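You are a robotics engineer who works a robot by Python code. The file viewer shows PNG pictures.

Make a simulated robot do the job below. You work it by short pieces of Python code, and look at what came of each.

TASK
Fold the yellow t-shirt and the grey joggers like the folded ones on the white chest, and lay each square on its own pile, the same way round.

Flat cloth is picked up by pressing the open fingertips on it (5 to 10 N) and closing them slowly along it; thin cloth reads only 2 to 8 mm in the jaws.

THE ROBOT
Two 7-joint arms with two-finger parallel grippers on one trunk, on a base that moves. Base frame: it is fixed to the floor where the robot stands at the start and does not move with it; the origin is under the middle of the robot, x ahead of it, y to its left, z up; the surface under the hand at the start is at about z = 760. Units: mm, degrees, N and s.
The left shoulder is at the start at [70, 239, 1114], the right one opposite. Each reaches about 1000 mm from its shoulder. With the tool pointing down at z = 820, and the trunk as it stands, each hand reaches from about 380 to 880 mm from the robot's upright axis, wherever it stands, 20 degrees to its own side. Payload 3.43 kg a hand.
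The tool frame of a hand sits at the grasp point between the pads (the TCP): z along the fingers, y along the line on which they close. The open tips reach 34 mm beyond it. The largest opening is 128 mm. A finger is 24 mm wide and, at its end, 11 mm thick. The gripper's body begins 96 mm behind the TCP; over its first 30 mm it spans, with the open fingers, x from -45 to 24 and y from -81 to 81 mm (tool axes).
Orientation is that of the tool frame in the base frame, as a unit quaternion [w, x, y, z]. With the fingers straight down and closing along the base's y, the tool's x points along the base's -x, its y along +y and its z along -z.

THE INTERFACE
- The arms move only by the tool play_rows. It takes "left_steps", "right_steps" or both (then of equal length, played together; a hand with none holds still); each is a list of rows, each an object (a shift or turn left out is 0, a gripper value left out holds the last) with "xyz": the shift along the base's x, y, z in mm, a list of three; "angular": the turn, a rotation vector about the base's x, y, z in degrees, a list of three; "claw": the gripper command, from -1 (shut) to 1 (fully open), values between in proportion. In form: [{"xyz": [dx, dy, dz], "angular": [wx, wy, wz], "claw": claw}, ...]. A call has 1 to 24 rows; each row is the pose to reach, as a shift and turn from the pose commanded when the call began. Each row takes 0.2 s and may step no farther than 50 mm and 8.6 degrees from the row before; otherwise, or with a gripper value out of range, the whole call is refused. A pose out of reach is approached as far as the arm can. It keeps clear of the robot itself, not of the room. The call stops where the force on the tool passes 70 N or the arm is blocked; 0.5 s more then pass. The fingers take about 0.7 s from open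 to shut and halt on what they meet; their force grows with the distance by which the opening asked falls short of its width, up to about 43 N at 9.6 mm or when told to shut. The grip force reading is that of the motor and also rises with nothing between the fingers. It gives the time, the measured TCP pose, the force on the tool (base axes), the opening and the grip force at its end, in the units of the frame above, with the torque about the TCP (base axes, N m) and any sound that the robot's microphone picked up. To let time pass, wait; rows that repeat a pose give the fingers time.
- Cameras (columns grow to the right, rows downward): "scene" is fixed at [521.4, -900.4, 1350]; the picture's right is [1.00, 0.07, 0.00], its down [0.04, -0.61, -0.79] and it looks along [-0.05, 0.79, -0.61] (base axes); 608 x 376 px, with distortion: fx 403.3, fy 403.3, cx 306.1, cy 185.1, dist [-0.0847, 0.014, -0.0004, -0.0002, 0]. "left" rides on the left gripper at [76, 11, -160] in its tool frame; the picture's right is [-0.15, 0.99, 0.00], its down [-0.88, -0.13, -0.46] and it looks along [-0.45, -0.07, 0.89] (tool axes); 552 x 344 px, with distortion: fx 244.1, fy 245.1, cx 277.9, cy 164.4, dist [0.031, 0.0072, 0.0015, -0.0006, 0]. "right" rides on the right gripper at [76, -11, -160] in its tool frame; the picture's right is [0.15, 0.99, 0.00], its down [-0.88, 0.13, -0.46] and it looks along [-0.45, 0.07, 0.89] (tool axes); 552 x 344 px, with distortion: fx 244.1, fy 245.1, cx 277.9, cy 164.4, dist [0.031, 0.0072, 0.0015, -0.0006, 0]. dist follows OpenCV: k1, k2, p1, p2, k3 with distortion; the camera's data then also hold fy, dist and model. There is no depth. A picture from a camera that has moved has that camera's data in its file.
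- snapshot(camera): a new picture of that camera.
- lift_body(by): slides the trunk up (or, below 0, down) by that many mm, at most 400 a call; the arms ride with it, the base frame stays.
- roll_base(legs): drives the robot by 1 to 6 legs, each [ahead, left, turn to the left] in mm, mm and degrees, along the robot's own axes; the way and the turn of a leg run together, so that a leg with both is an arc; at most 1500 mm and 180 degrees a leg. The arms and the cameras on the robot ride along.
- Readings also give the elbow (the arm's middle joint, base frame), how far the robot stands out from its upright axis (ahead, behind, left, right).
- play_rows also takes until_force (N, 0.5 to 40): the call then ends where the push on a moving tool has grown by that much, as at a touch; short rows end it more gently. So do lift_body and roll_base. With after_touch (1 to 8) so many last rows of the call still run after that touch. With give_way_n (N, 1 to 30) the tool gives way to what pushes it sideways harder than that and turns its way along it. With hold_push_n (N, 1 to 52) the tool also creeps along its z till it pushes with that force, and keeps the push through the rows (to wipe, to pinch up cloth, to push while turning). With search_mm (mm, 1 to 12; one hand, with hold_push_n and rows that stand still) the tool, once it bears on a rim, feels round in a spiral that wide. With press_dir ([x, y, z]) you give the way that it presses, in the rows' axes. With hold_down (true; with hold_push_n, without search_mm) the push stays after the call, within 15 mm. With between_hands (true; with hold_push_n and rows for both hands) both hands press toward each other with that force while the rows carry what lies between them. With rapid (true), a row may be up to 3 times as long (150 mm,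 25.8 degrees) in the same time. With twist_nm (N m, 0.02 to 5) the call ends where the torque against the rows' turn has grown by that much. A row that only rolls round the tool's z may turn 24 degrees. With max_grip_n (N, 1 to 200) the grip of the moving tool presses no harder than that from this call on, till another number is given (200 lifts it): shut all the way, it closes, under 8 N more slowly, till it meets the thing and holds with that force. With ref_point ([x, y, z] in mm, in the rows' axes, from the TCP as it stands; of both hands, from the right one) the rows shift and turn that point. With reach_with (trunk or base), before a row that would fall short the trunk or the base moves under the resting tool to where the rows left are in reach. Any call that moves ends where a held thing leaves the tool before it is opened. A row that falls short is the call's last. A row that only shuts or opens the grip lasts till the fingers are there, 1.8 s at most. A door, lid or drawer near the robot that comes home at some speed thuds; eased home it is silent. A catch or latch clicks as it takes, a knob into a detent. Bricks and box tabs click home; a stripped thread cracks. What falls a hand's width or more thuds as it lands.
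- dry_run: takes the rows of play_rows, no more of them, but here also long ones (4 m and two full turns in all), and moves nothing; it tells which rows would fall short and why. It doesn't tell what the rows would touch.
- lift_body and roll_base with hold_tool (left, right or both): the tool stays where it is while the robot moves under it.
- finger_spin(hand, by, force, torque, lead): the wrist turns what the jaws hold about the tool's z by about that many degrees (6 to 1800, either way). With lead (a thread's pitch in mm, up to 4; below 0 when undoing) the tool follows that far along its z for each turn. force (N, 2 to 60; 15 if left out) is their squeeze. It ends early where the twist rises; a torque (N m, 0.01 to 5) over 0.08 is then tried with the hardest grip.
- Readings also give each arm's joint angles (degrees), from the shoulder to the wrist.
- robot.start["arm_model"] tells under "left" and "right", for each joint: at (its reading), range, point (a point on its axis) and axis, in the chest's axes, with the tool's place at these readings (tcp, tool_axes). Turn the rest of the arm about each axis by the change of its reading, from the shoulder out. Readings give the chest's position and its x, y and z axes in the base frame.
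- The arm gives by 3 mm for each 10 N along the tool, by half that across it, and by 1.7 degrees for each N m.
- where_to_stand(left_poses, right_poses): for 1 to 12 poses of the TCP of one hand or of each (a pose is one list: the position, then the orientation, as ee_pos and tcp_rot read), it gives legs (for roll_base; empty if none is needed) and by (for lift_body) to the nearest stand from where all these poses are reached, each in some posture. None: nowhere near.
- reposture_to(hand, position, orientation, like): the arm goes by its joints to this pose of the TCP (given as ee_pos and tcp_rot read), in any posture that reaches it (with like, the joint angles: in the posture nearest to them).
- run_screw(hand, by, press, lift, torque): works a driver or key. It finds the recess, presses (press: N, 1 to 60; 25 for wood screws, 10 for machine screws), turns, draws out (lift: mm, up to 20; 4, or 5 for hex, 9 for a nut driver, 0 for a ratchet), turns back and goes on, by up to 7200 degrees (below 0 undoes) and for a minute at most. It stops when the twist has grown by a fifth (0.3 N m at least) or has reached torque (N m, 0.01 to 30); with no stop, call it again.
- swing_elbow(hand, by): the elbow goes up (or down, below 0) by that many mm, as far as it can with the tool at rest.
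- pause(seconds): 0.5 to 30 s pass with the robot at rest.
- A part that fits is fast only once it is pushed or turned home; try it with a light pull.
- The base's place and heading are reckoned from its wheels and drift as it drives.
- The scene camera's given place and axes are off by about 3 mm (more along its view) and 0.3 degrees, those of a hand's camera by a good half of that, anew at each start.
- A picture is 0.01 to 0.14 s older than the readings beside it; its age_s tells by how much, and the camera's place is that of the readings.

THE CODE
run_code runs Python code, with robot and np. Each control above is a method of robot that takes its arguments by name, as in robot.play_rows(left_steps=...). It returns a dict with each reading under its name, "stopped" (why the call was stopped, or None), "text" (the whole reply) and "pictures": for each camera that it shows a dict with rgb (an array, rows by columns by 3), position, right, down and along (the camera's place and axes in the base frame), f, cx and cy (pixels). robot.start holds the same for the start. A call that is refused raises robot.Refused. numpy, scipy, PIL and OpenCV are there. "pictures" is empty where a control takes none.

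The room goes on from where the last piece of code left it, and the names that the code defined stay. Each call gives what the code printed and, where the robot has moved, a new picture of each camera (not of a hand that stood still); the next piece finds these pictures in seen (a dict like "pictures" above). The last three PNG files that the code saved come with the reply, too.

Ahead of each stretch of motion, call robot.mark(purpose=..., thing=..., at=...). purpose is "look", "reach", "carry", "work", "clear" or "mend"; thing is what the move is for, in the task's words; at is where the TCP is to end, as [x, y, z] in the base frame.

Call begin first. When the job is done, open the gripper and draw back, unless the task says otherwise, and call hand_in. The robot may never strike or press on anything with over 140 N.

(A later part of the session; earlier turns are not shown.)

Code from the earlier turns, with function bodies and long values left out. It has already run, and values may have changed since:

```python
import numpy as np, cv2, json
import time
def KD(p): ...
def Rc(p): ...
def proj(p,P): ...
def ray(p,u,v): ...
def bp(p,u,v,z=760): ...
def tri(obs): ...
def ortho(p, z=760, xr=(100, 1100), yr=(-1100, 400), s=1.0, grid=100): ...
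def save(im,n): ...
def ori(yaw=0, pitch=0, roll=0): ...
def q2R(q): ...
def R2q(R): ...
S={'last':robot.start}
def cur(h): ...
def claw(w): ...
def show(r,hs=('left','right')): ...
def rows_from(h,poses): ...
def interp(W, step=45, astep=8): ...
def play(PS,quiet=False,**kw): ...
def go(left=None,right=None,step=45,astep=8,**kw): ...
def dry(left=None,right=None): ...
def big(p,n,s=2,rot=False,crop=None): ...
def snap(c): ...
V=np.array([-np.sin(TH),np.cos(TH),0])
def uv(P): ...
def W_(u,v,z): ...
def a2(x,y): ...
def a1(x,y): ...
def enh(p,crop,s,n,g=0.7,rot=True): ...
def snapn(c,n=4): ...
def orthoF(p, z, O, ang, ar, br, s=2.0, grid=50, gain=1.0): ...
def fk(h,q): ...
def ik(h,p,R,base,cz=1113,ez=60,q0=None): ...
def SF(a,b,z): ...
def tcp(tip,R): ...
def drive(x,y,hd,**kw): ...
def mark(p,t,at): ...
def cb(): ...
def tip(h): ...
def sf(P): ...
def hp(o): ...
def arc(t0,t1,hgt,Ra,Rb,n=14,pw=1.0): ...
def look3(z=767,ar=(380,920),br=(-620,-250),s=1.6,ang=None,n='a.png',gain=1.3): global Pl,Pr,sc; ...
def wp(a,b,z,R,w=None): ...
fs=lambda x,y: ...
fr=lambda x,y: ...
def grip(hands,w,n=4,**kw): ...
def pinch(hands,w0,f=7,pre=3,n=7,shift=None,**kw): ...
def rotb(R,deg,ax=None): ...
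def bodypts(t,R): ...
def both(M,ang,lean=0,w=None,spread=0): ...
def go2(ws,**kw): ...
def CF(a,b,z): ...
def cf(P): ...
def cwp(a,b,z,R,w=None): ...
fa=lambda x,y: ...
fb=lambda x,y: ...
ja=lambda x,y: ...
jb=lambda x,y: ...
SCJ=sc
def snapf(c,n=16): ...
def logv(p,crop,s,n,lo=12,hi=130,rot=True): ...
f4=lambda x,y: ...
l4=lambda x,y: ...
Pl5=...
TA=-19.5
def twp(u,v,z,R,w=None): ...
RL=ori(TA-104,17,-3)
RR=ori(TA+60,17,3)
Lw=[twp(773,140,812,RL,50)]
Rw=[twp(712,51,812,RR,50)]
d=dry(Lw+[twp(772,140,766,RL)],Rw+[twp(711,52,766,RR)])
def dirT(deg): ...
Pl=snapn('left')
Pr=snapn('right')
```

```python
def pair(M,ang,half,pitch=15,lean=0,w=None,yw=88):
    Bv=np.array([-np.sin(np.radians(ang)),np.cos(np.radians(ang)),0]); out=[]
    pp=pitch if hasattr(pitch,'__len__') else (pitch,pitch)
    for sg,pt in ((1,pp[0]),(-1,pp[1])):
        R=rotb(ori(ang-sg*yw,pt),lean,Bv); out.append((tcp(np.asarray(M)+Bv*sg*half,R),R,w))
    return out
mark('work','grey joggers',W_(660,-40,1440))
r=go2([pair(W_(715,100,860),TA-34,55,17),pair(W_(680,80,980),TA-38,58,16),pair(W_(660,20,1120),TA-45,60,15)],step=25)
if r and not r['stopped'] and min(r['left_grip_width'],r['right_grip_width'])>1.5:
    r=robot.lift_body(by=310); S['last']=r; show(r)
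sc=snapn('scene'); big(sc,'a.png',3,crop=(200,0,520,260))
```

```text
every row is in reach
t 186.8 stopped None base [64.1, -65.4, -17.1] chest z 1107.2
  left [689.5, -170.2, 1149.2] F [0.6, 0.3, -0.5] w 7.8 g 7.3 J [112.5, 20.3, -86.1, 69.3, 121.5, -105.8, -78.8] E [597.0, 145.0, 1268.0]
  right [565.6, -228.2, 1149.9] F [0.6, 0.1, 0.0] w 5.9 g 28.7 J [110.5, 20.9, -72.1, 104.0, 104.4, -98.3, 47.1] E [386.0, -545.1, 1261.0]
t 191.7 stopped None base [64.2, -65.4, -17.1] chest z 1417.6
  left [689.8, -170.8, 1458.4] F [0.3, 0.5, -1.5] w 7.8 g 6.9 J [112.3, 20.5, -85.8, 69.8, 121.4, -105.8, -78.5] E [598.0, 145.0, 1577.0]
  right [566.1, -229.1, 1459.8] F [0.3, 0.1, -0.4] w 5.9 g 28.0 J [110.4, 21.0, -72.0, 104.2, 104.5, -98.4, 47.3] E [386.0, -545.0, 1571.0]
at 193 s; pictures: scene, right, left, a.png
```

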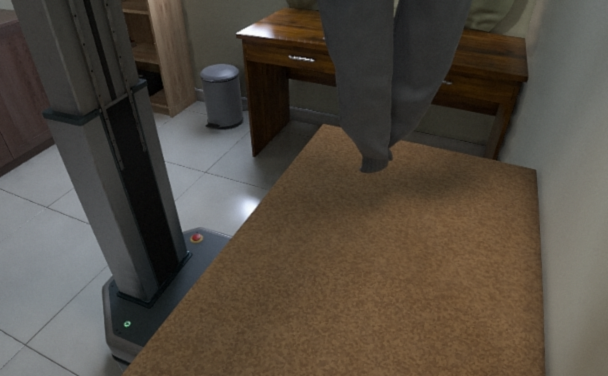

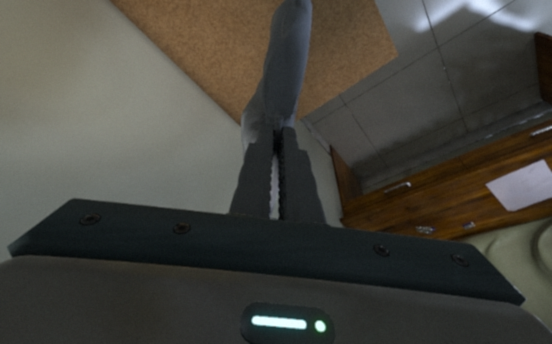

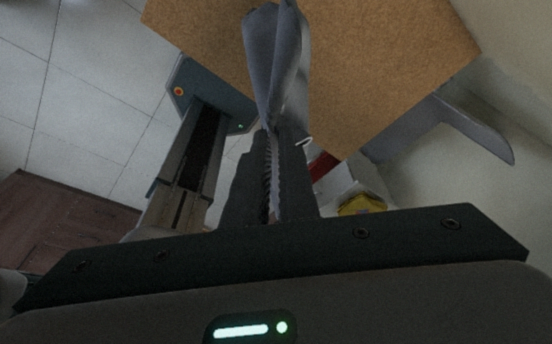

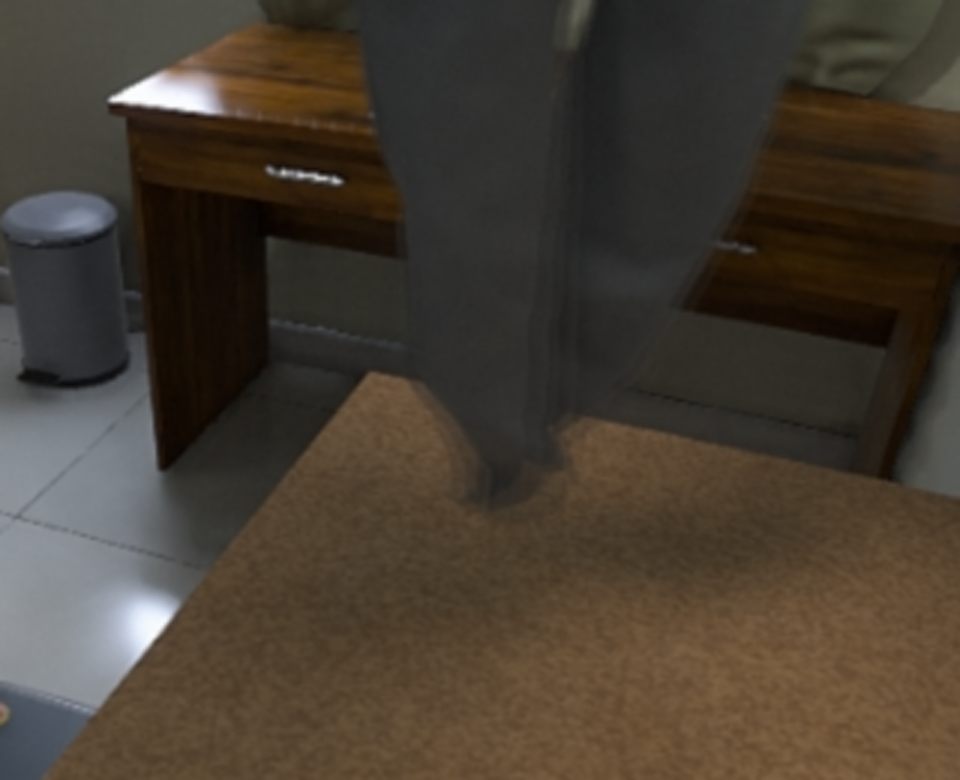

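```python
time.sleep(2)
sc=snap('scene');Pl=snap('left');Pr=snap('right')
enh(sc,(290,0,490,200),5,'a.png',g=.7,rot=False); enh(Pl,(190,0,370,200),5,'b.png',g=.7,rot=False); enh(Pr,(190,0,370,200),5,'c.png',g=.7,rot=False)
dd=ray(sc,375,170); p=sc['position']
for vv in (-20,0,20,40): print(uv(p+dd*(vv-p@V)/(dd@V)).round())
```

```text
[660. -20. 884.]
[656.   0. 870.]
[652.  20. 855.]
[648.  40. 841.]
at 198 s; pictures: a.png, b.png, c.png
```

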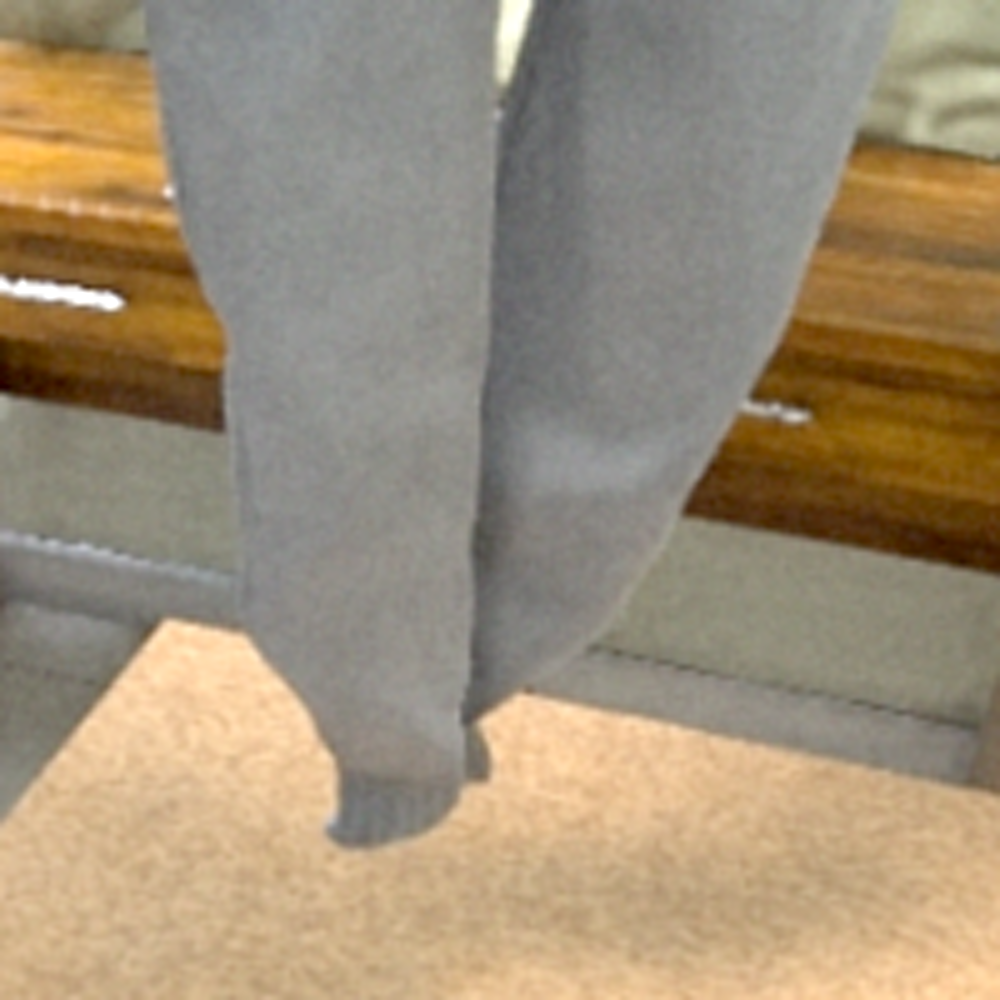

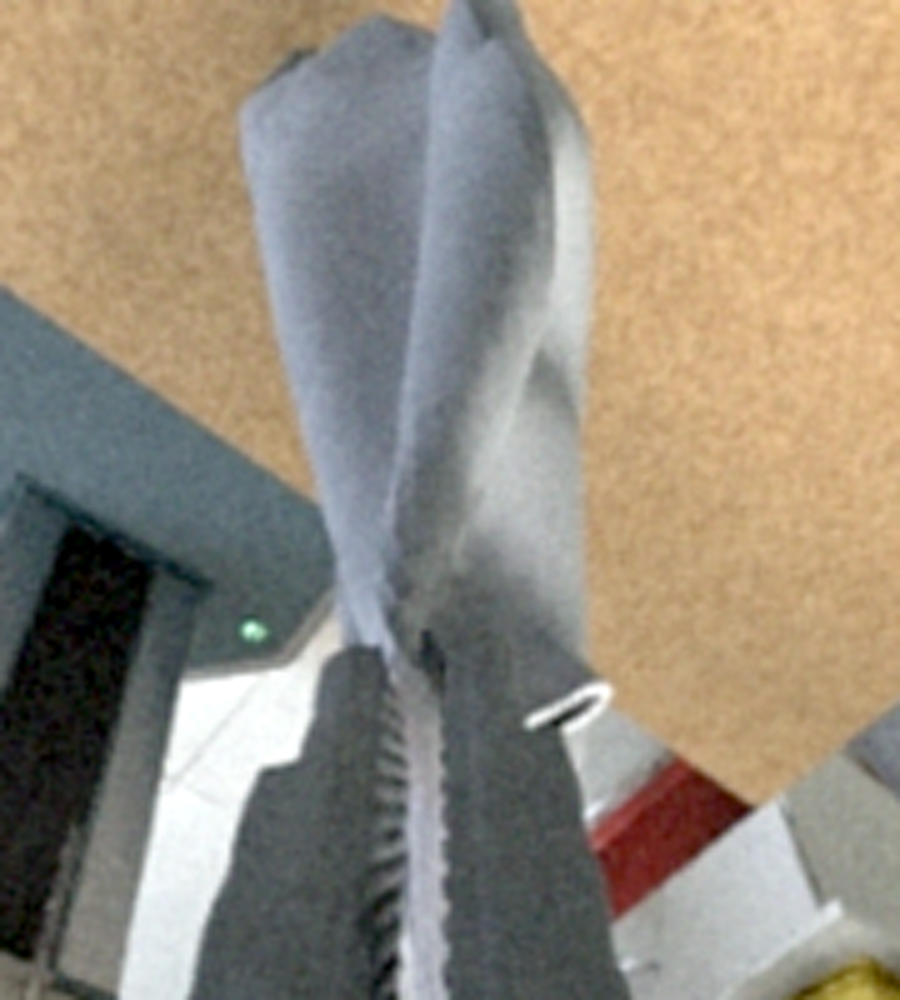

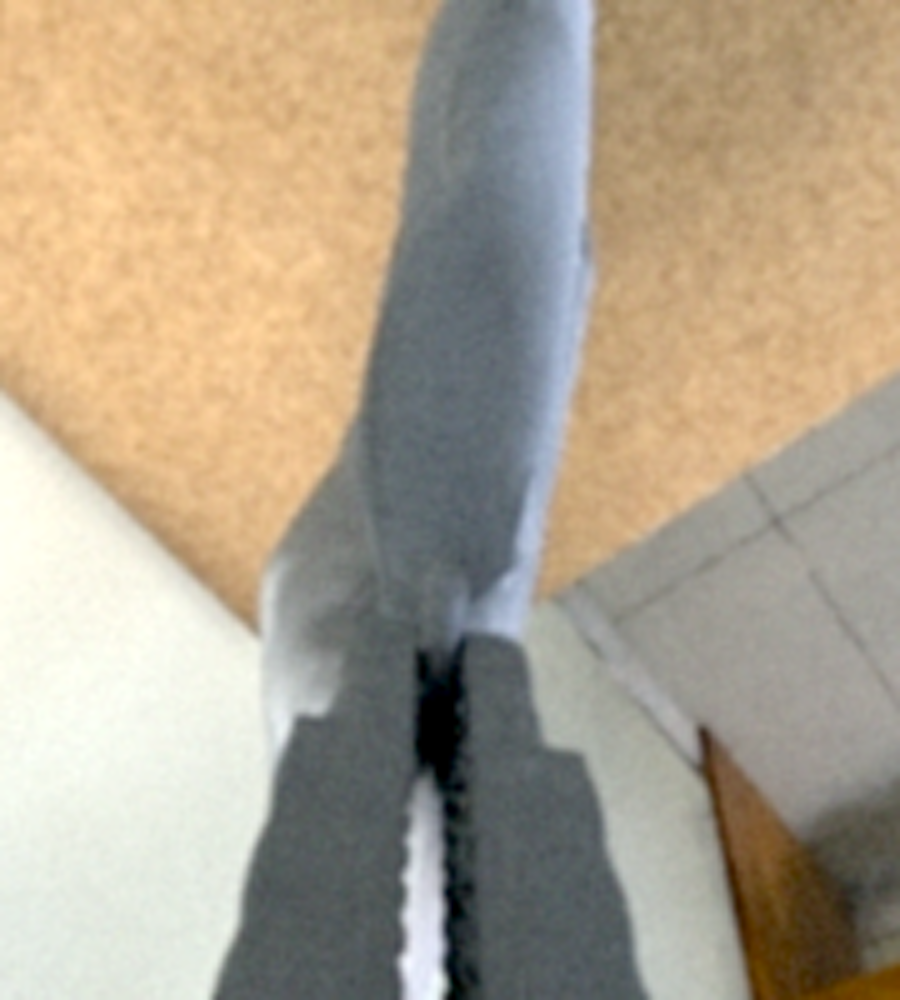

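```python
mark('carry','grey joggers',W_(650,230,820))
b=W_(75,-262,0); r=drive(b[0],b[1],-45)
JA=TA-90
ws=[pair(W_(650,-480,1375),JA,64,(10,20)),pair(W_(650,-440,1335),JA,64,(10,20)),pair(W_(650,-140,1070),JA,64,(12,18))]
d=dry([w[0] for w in ws],[w[1] for w in ws]); print(uv(tip('left')),uv(tip('right')))
```

```text
t 201.0 stopped None base [-17.6, -263.8, -45.1] chest z 1417.6
  left [489.0, -655.3, 1459.5] F [0.6, -0.6, -1.4] w 7.8 g 6.3 J [112.4, 20.5, -85.8, 69.8, 121.4, -105.8, -78.5] E [556.0, -335.0, 1578.0]
  right [352.4, -648.4, 1460.3] F [-0.1, 0.0, 0.2] w 5.9 g 28.4 J [110.5, 20.9, -72.0, 104.2, 104.5, -98.4, 47.3] E [44.0, -844.0, 1571.0]
right hand would fall short: row 3 (row 3: the arm would meet the robot's body; short by 15.0 mm and 0.0 degrees; no clear posture reaches the last pose from here; it does with the base 71.0 mm ahead and 71.0 to the left; it does with the tool turned by [13.0, 6.0, 3.0] degrees about the base axes; with reach_with the robot looks for a place from which the rows are in reach)
[ 671.34807267 -457.14792674 1426.64862088] [ 557.01567371 -491.26266365 1427.43229328]
at 201 s; pictures: scene, right, left
```

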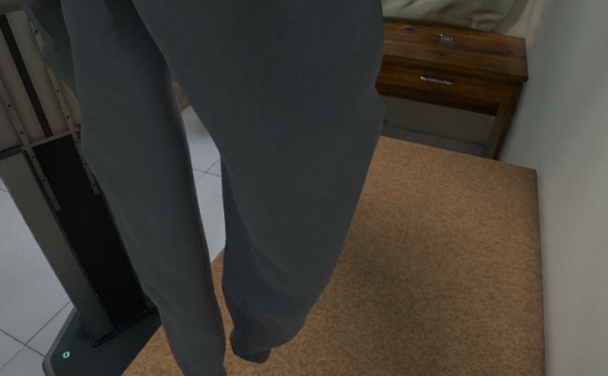

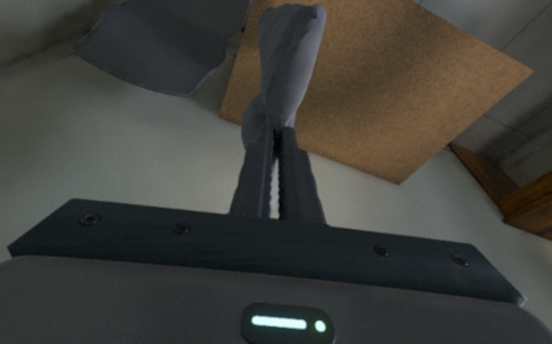

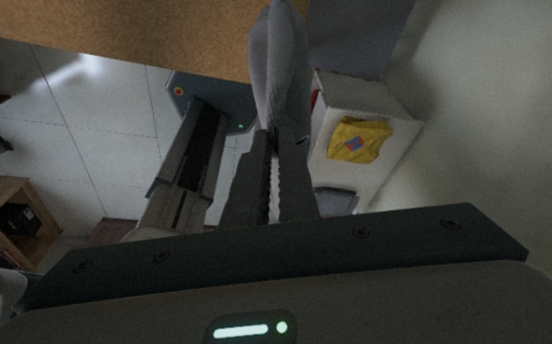

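```python
r=go2([pair(W_(655,-490,1385),JA,64,(10,20))],step=10,astep=3)
r=robot.pause(seconds=2.0); S['last']=r; print(r['left_mean force'],r['right_mean force'])
ws=[pair(W_(655,-450,1340),JA,64,(10,20)),pair(W_(655,-330,1240),JA,64,(10,20)),pair(W_(655,-180,1100),JA,64,(12,20))]
d=dry([w[0] for w in ws],[w[1] for w in ws])
```

```text
every row is in reach
t 207.9 stopped None base [-17.6, -263.8, -45.1] chest z 1417.6
  left [518.1, -704.6, 1418.3] F [-2.0, 1.4, -0.7] w 7.8 g 6.7 J [108.7, 13.0, -86.7, 57.6, 111.9, -108.2, -102.4] E [532.0, -388.0, 1556.0]
  right [382.1, -656.3, 1416.0] F [2.4, -1.4, 0.1] w 5.9 g 27.8 J [108.7, 19.3, -77.1, 107.6, 94.1, -94.4, 66.2] E [59.0, -841.0, 1558.0]
[-2.02, 1.23, -0.51] [2.46, -1.52, -0.02]
every row is in reach
at 210 s; pictures: scene, right, left
```

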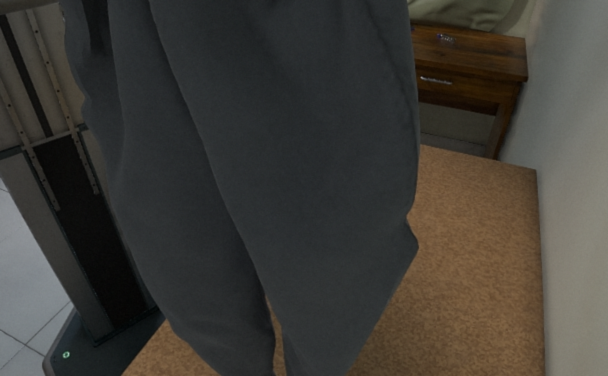

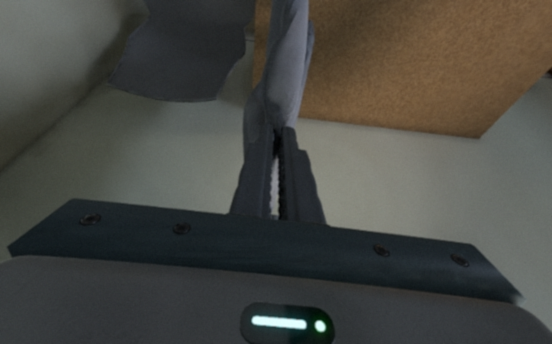

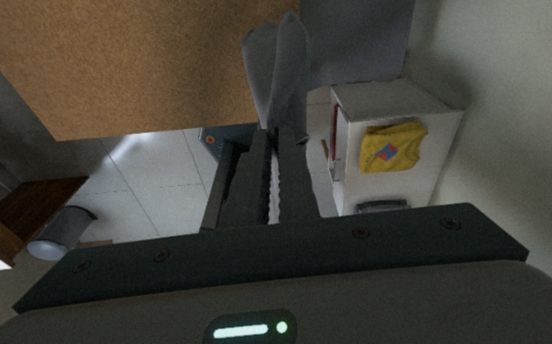

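```python
ws=[pair(W_(655,-470,1335),JA,63,(10,20)),pair(W_(655,-330,1240),JA,63,(10,20)),pair(W_(655,-180,1100),JA,63,(12,20))]
r=go2(ws,step=22)
sc=snapn('scene'); enh(sc,(150,0,608,376),2.5,'a.png',g=.8,rot=False)
```

```text
every row is in reach
t 215.9 stopped None base [-17.6, -263.8, -45.2] chest z 1417.5
  left [624.2, -410.5, 1132.9] F [-1.5, 0.3, -0.4] w 7.8 g 6.7 J [87.5, 57.4, -94.3, 101.5, 98.3, -87.8, -108.8] E [628.0, -90.0, 1404.0]
  right [487.8, -362.5, 1132.5] F [2.3, -1.5, 0.0] w 5.6 g 27.3 J [88.6, -20.5, -98.4, 95.1, 67.6, -83.5, 94.7] E [265.0, -635.0, 1403.0]
at 217 s; pictures: scene, right, left, a.png
```

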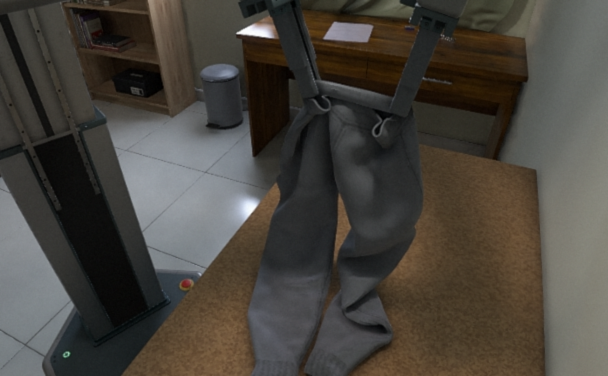

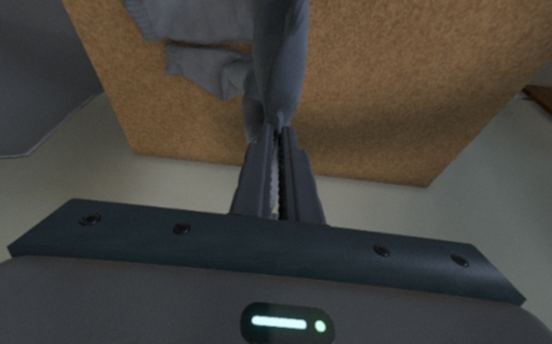

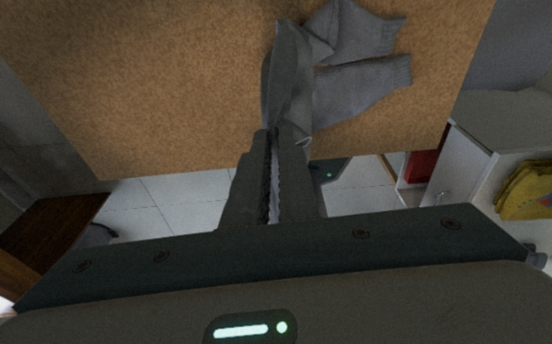

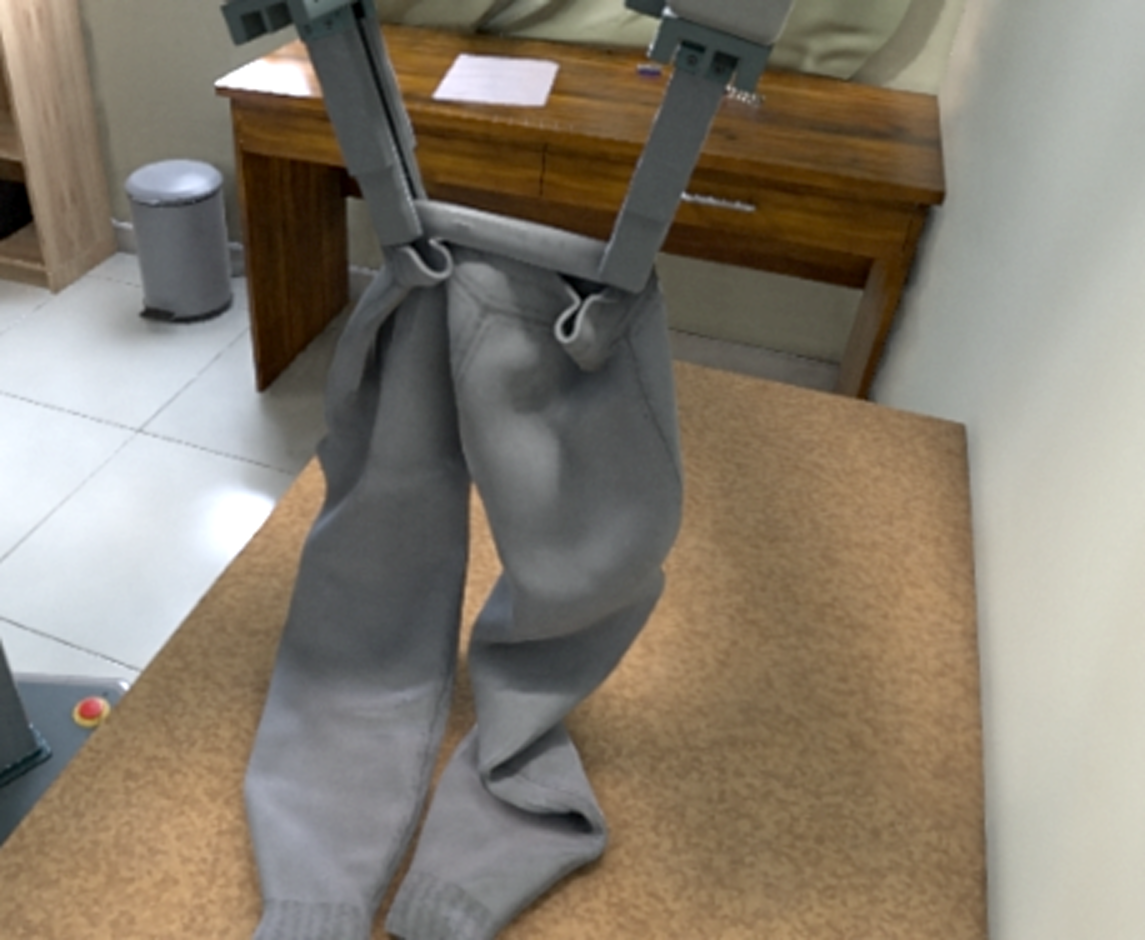

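```python
base=list(W_(80,-75,0)[:2])+[-21]
for M,ln in [(W_(655,-180,1100),0),(W_(655,0,930),0),(W_(660,175,800),-5)]:
    for h,w in zip(('left','right'),pair(M,JA,63,(12,20),lean=ln)):
        q,e,pts=ik(h,w[0],w[1],base,cz=1160,ez=60,q0=S['last'][h+'_joint angles']); print(h,q.round(),round(e,1))
r=robot.lift_body(by=-250,hold_tool='both'); S['last']=r; show(r)
if not r['stopped']:
    b=W_(75,-75,0); r=drive(b[0],b[1],-21,hold_tool='both')
print(uv(tip('left')),uv(tip('right')))
```

```text
left [ 102.   -9.  -74.   42.   99. -115. -121.] 0.0
right [  96.   26.  -63.  123.   91. -114.   95.] 0.0
left [  99.   20. -101.   77.  111.  -91. -121.] 0.0
right [ 98.   5. -94. 114.  77. -90. 110.] 0.0
left [ 102.   32. -130.   79.  122.  -67. -145.] 0.0
right [  87.  -23. -105.   78.   71.  -85.  104.] 0.2
t 220.8 stopped None base [-17.6, -263.8, -45.1] chest z 1170.3
  left [624.2, -410.6, 1133.2] F [-1.7, 1.1, 0.0] w 7.8 g 6.6 J [109.3, 53.9, -87.9, 94.3, 114.7, -110.3, -106.0] E [620.0, -105.0, 1264.0]
  right [487.4, -362.2, 1133.3] F [2.5, -1.6, 0.0] w 5.6 g 27.1 J [108.5, -19.8, -75.8, 89.0, 87.1, -96.6, 85.8] E [247.0, -625.0, 1303.0]
t 225.5 stopped None base [46.8, -97.4, -20.8] chest z 1166.9
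  left [624.5, -408.4, 1133.7] F [-1.9, 1.4, -0.5] w 7.8 g 5.9 J [106.9, -5.3, -87.3, 47.4, 112.0, -108.0, -119.3] E [551.0, -111.0, 1292.0]
  right [487.6, -360.3, 1131.8] F [2.9, -1.7, -0.6] w 5.6 g 27.5 J [104.0, 28.0, -72.5, 124.1, 93.5, -105.2, 96.0] E [319.0, -643.0, 1272.0]
[ 718.07670992 -176.67287641 1100.41404833] [ 591.54671006 -177.21315862 1099.8579171 ]
at 226 s; pictures: scene
```

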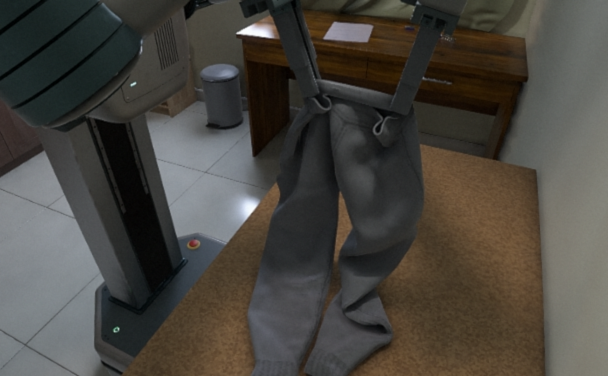

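```python
ws=[pair(W_(660,-60,1030),JA,62,(12,20)),pair(W_(668,70,920),JA,62,(12,20)),pair(W_(675,140,830),JA,62,(12,20)),pair(W_(678,170,790),JA,62,(12,22))]
r=go2(ws,step=24)
sc=snapn('scene'); enh(sc,(200,100,520,376),4,'a.png',g=.8,rot=False)
save(orthoF(sc,770,(0,0),TA,(400,950),(-560,300),1.7,gain=1.4),'b.png')
```

```text
every row is in reach
t 230.8 stopped None base [46.8, -97.4, -20.8] chest z 1165.9
  left [760.9, -86.7, 822.7] F [-0.5, 0.2, 0.5] w 7.8 g 6.7 J [83.8, 35.2, -96.3, 76.1, 95.6, -87.4, -136.2] E [620.0, 176.0, 1123.0]
  right [626.5, -38.8, 821.6] F [1.3, -1.9, 0.3] w 5.9 g 27.8 J [83.0, -19.3, -102.6, 81.0, 63.2, -84.4, 105.3] E [453.0, -325.0, 1111.0]
at 231 s; pictures: scene, right, left, a.png, b.png
```

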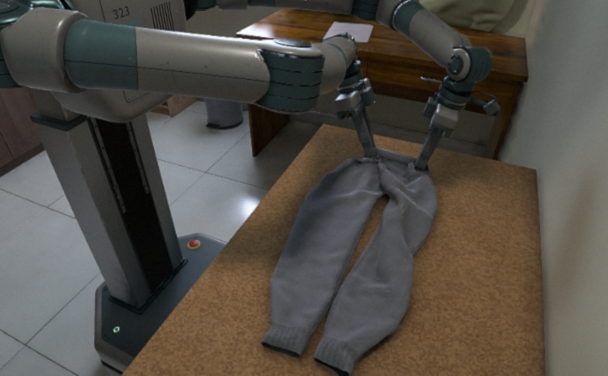

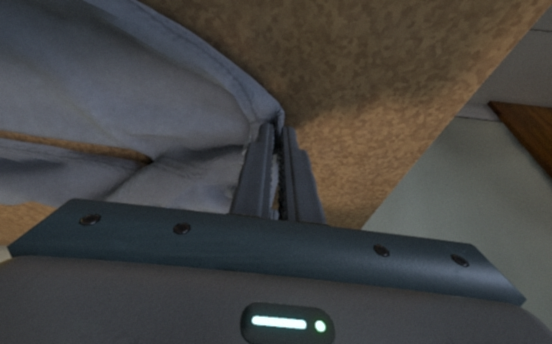

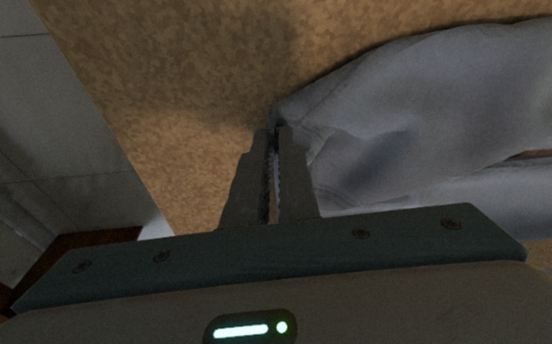

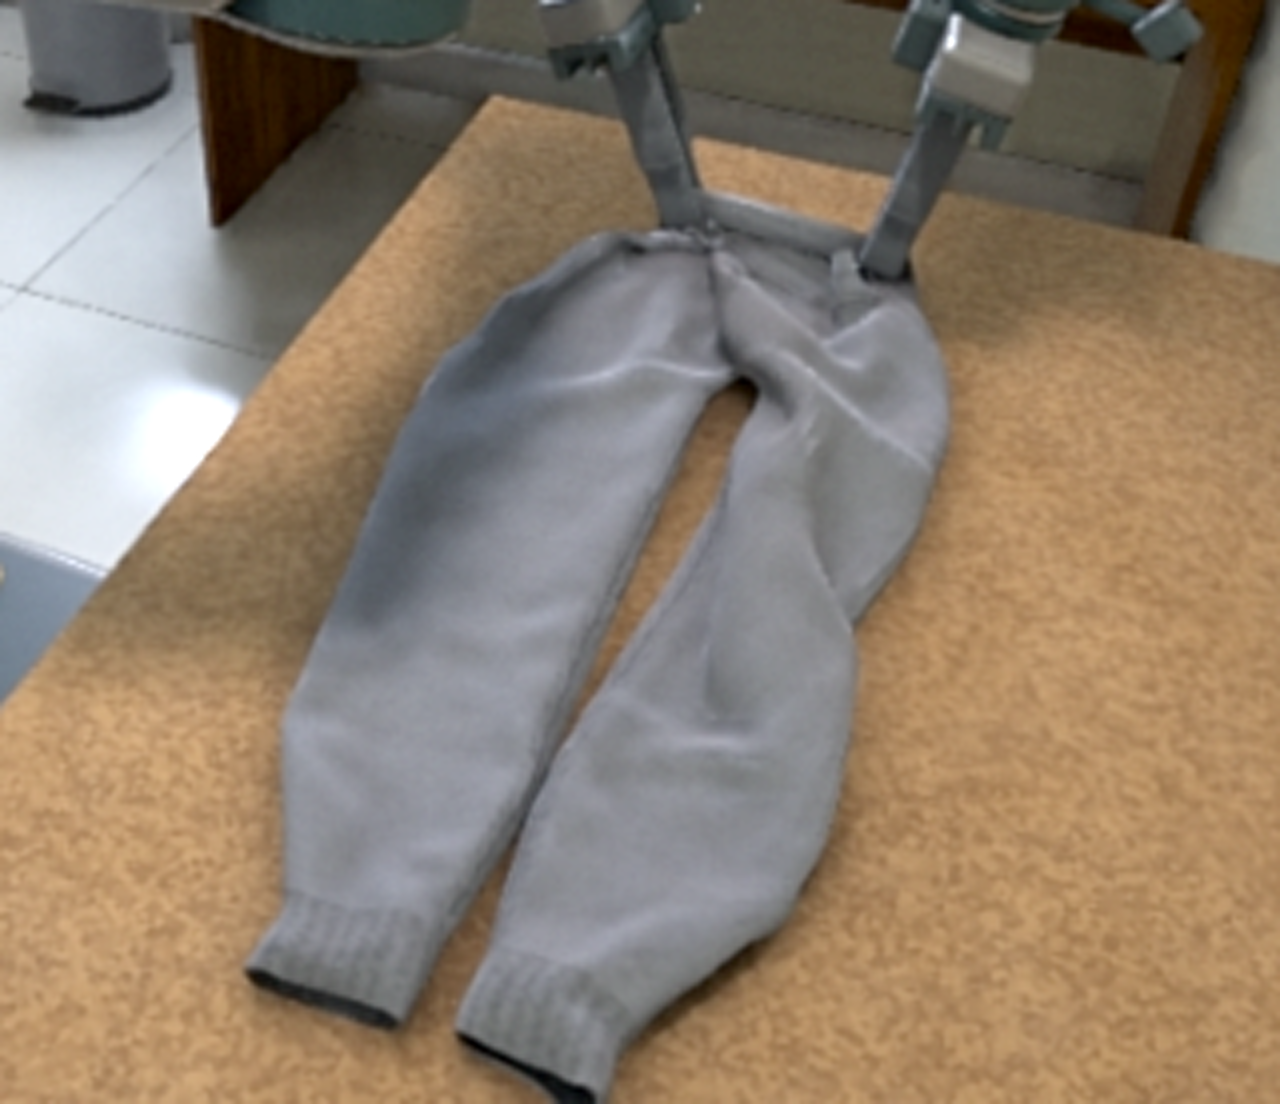

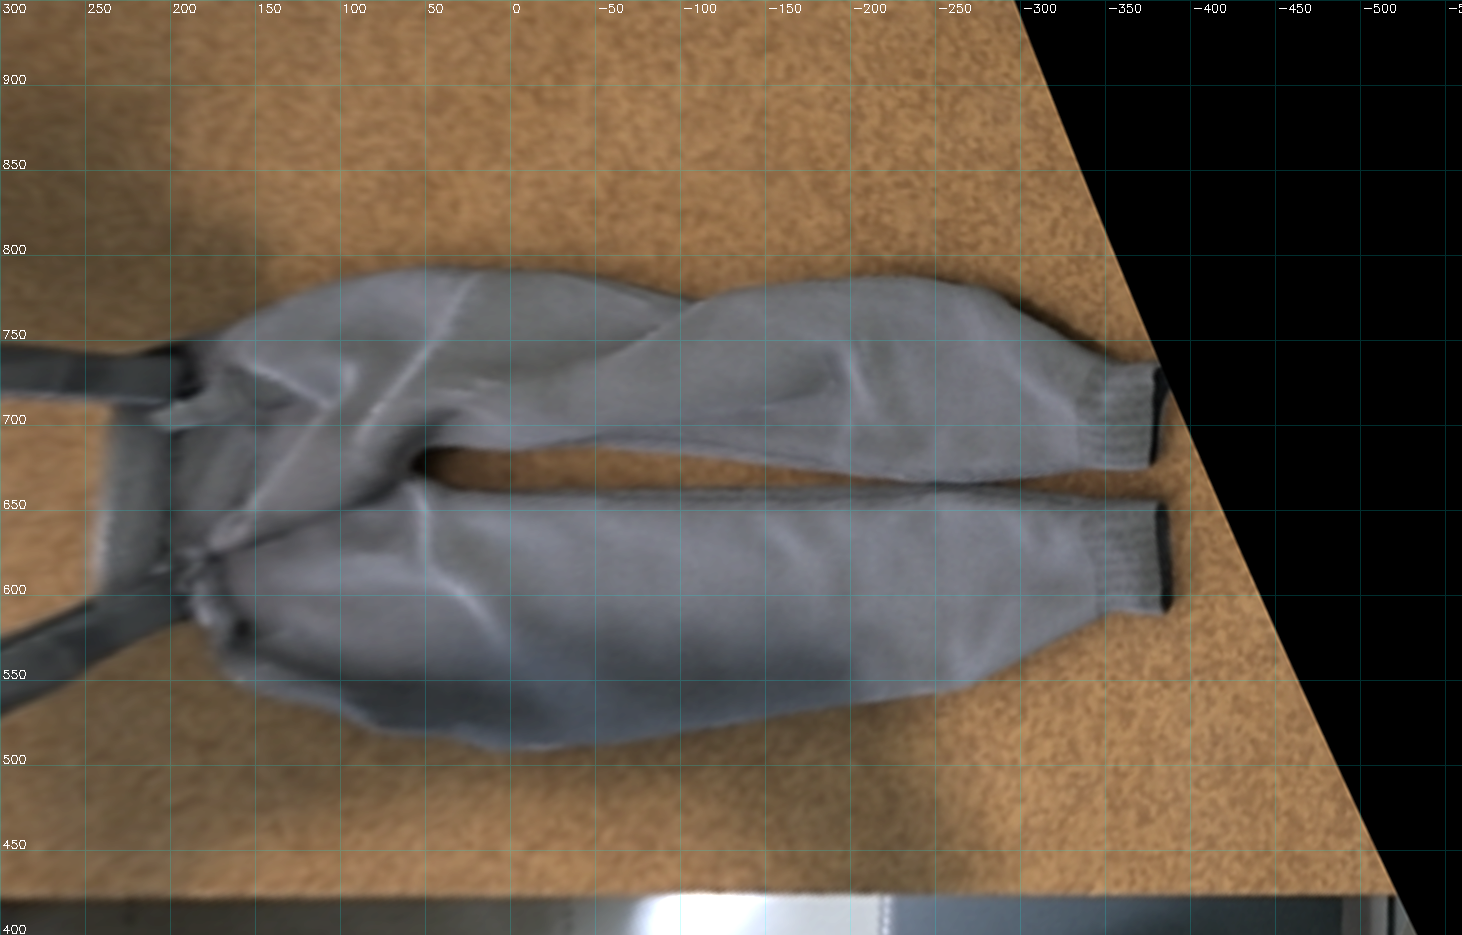

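```python
ws=[pair(W_(678,178,779),JA,62,(12,22)),pair(W_(678,181,779),JA,62,(12,22),w=22),pair(W_(678,200,781),JA,62,(12,22),lean=3,w=30),pair(W_(678,228,786),JA,62,(12,22),lean=9,w=30),
    pair(W_(678,225,840),JA,64,(12,22),lean=9,w=40),[twp(720,215,900,ori(TA-110,14),70),twp(560,-20,900,ori(TA+50,18),70)]]
mark('clear','grey joggers',ws[-1][0][0])
r=go2(ws,step=[8,1.5,10,12,28,40])
def lookJ(z=768,ar=(440,880),br=(-120,300),s=1.4,full=True):
    global sc,Pl,Pr
    sc=snapn('scene');Pl=snapn('left');Pr=snapn('right')
    save(np.hstack([orthoF(p,z,(0,0),TA,ar,br,s,gain=1.6) for p in (sc,Pl,Pr)]),'a.png')
    if full: save(orthoF(sc,z,(0,0),TA,(400,950),(-500,320),1.7,gain=1.5),'b.png')
lookJ(full=False); enh(sc,(270,130,470,280),6,'b.png',g=.9,rot=False); enh(Pl,(100,0,460,220),4,'c.png',g=.9,rot=False)
```

```text
every row is in reach
t 236.5 stopped None base [46.8, -97.5, -20.8] chest z 1166.6
  left [756.0, -31.6, 933.2] F [1.1, 0.4, 0.1] w 69.7 g 0.0 J [91.0, 50.7, -91.7, 88.8, 103.9, -84.3, -71.2] E [587.0, 285.0, 1171.0]
  right [511.9, -211.3, 932.4] F [-0.6, 0.3, 1.1] w 70.0 g 0.1 J [95.6, 16.3, -97.3, 123.4, 75.7, -72.1, 58.5] E [386.0, -579.0, 1204.0]
at 237 s; pictures: scene, right, left, a.png, b.png, c.png
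```

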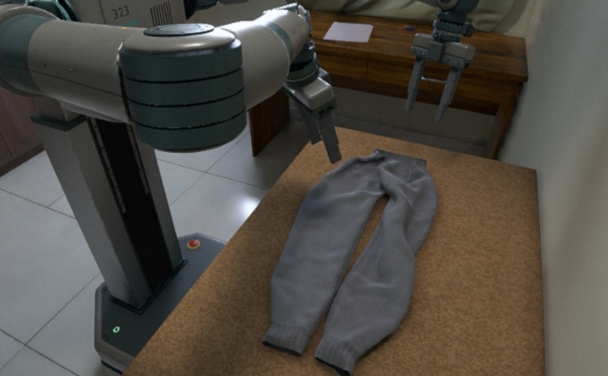

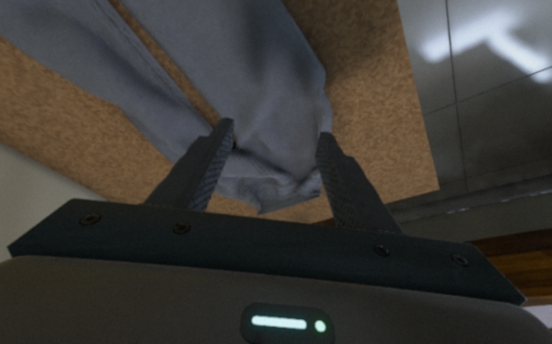

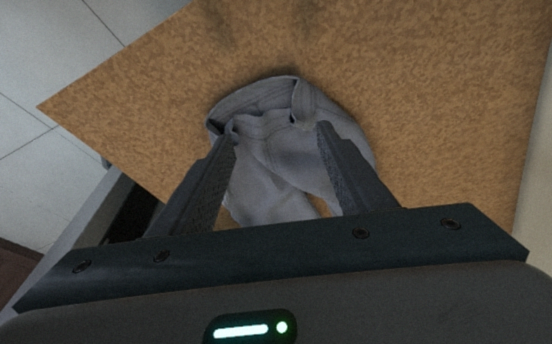

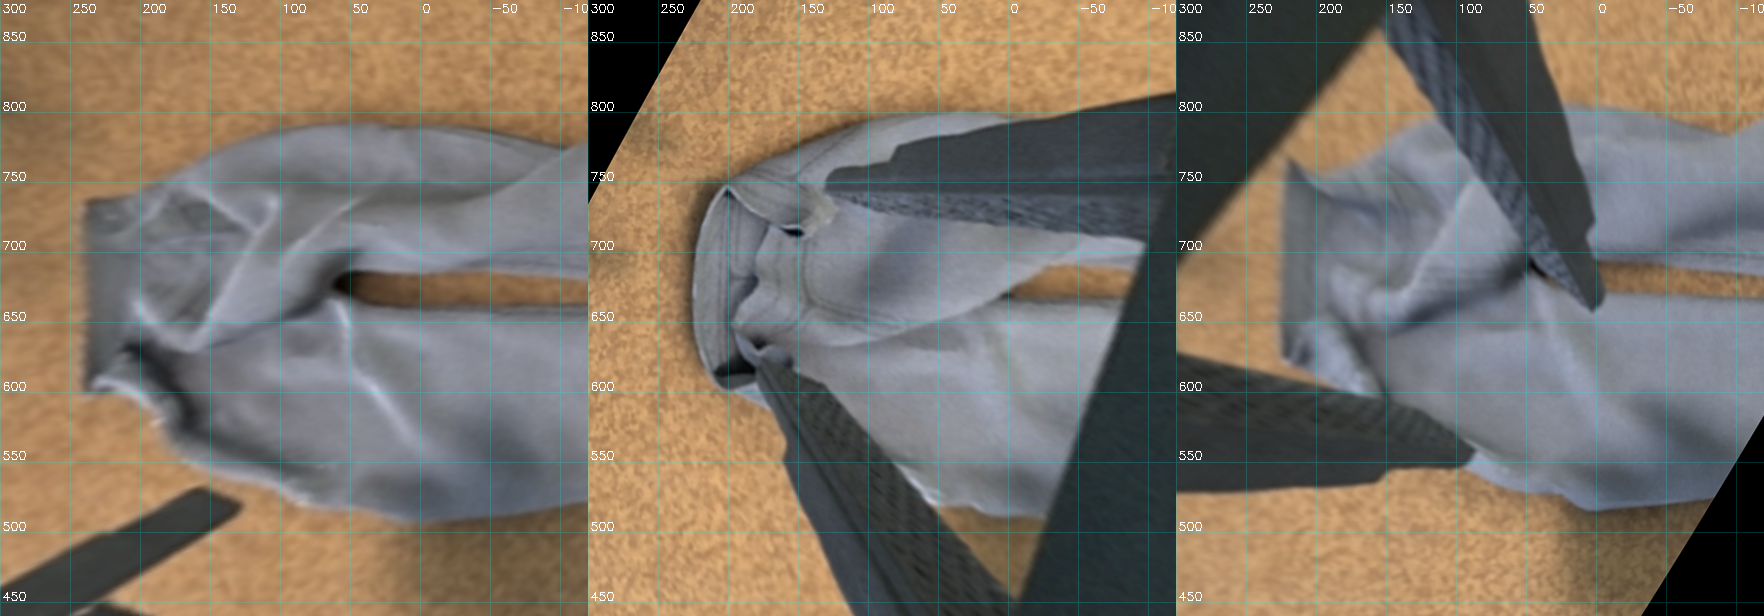

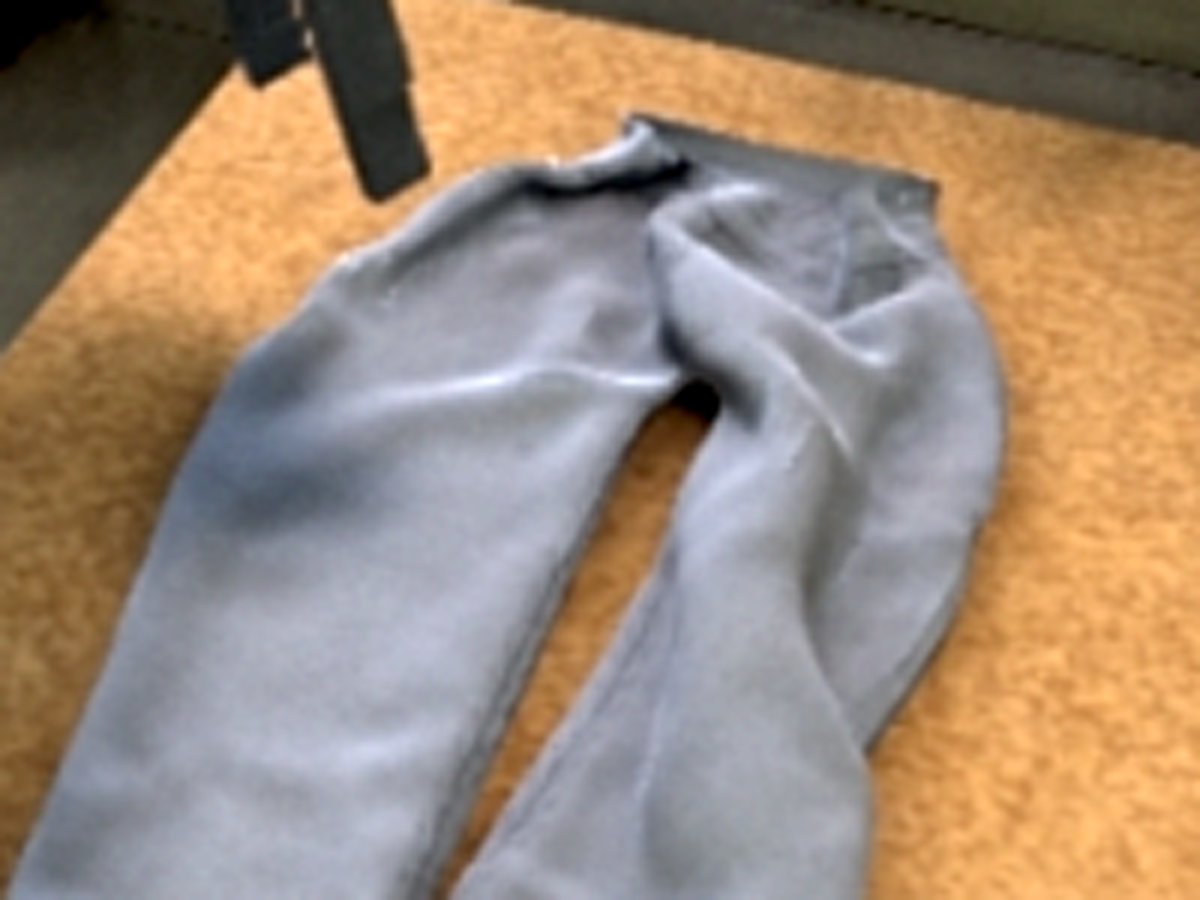

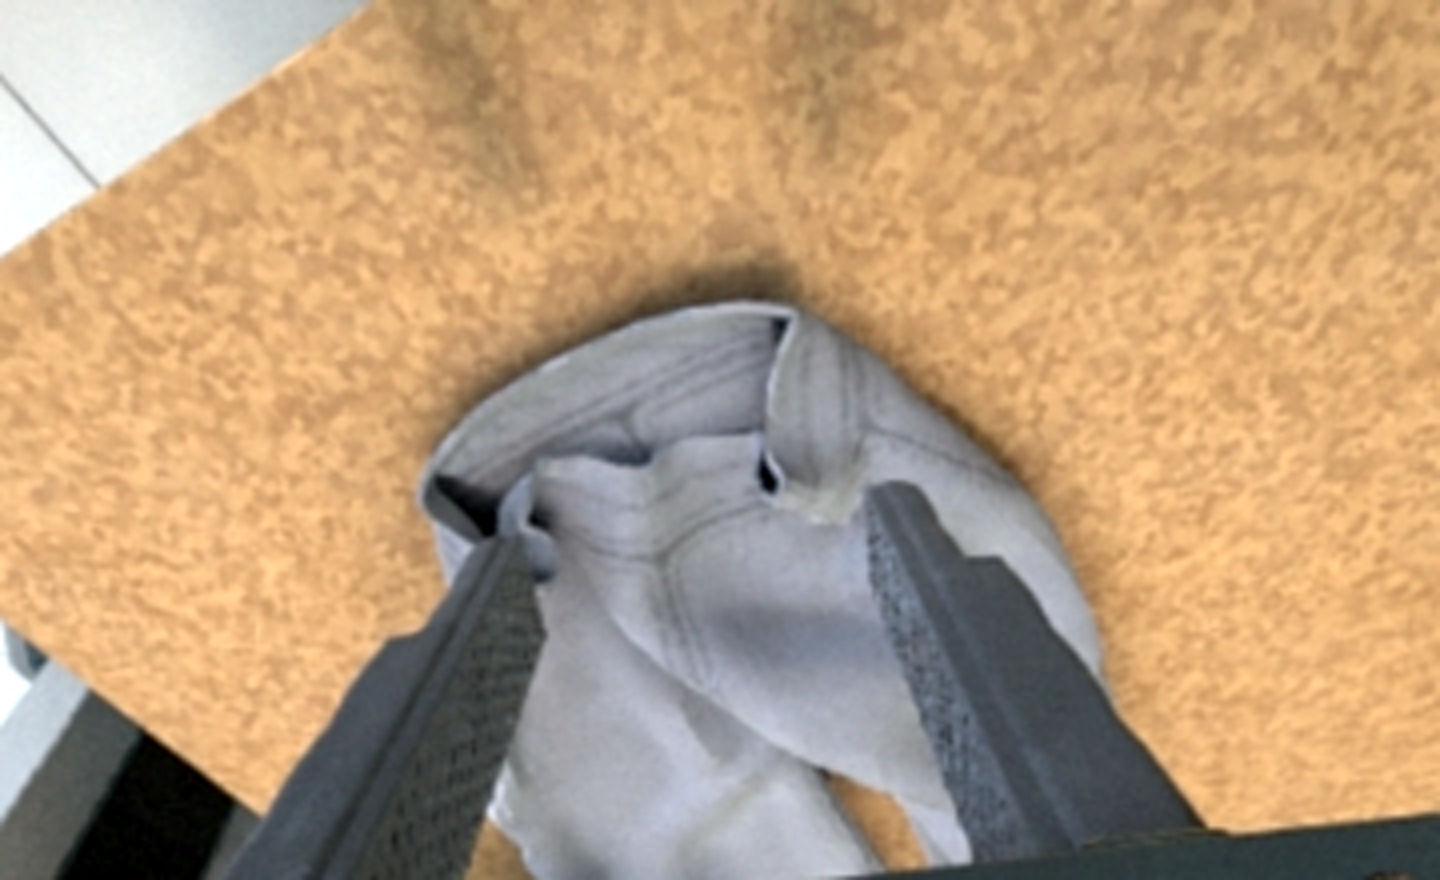

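```python
Pl=snapf('left',12);Pr=snapf('right',12); sc=snapf('scene',12); Pl6,Pr6,sc6=Pl,Pr,sc
def sharp(p,crop,s,n,rot=False,amt=1.5):
    im=p.get('f32',p['rgb']).astype(np.float32)[crop[1]:crop[3],crop[0]:crop[2]]
    im=cv2.resize(im,None,fx=s,fy=s,interpolation=cv2.INTER_CUBIC)
    im=im+amt*(im-cv2.GaussianBlur(im,(0,0),s*2.0))
    lo,hi=np.percentile(im,[0.5,99.5]); im=np.clip((im-lo)/(hi-lo),0,1)*255
    if rot: im=im[::-1,::-1]
    save(np.ascontiguousarray(im.astype(np.uint8)),n)
sharp(Pl,(195,65,385,225),7,'a.png'); sharp(Pr,(150,60,350,225),6,'b.png',rot=True); sharp(sc,(290,135,450,265),8,'c.png')
print(uv(Pl['position']),uv(Pr['position']))
```

```text
[ 773.50040301  324.93768102 1069.3       ] [ 485.10385298 -128.75415265 1060.5       ]
at 237 s; pictures: a.png, b.png, c.png
```

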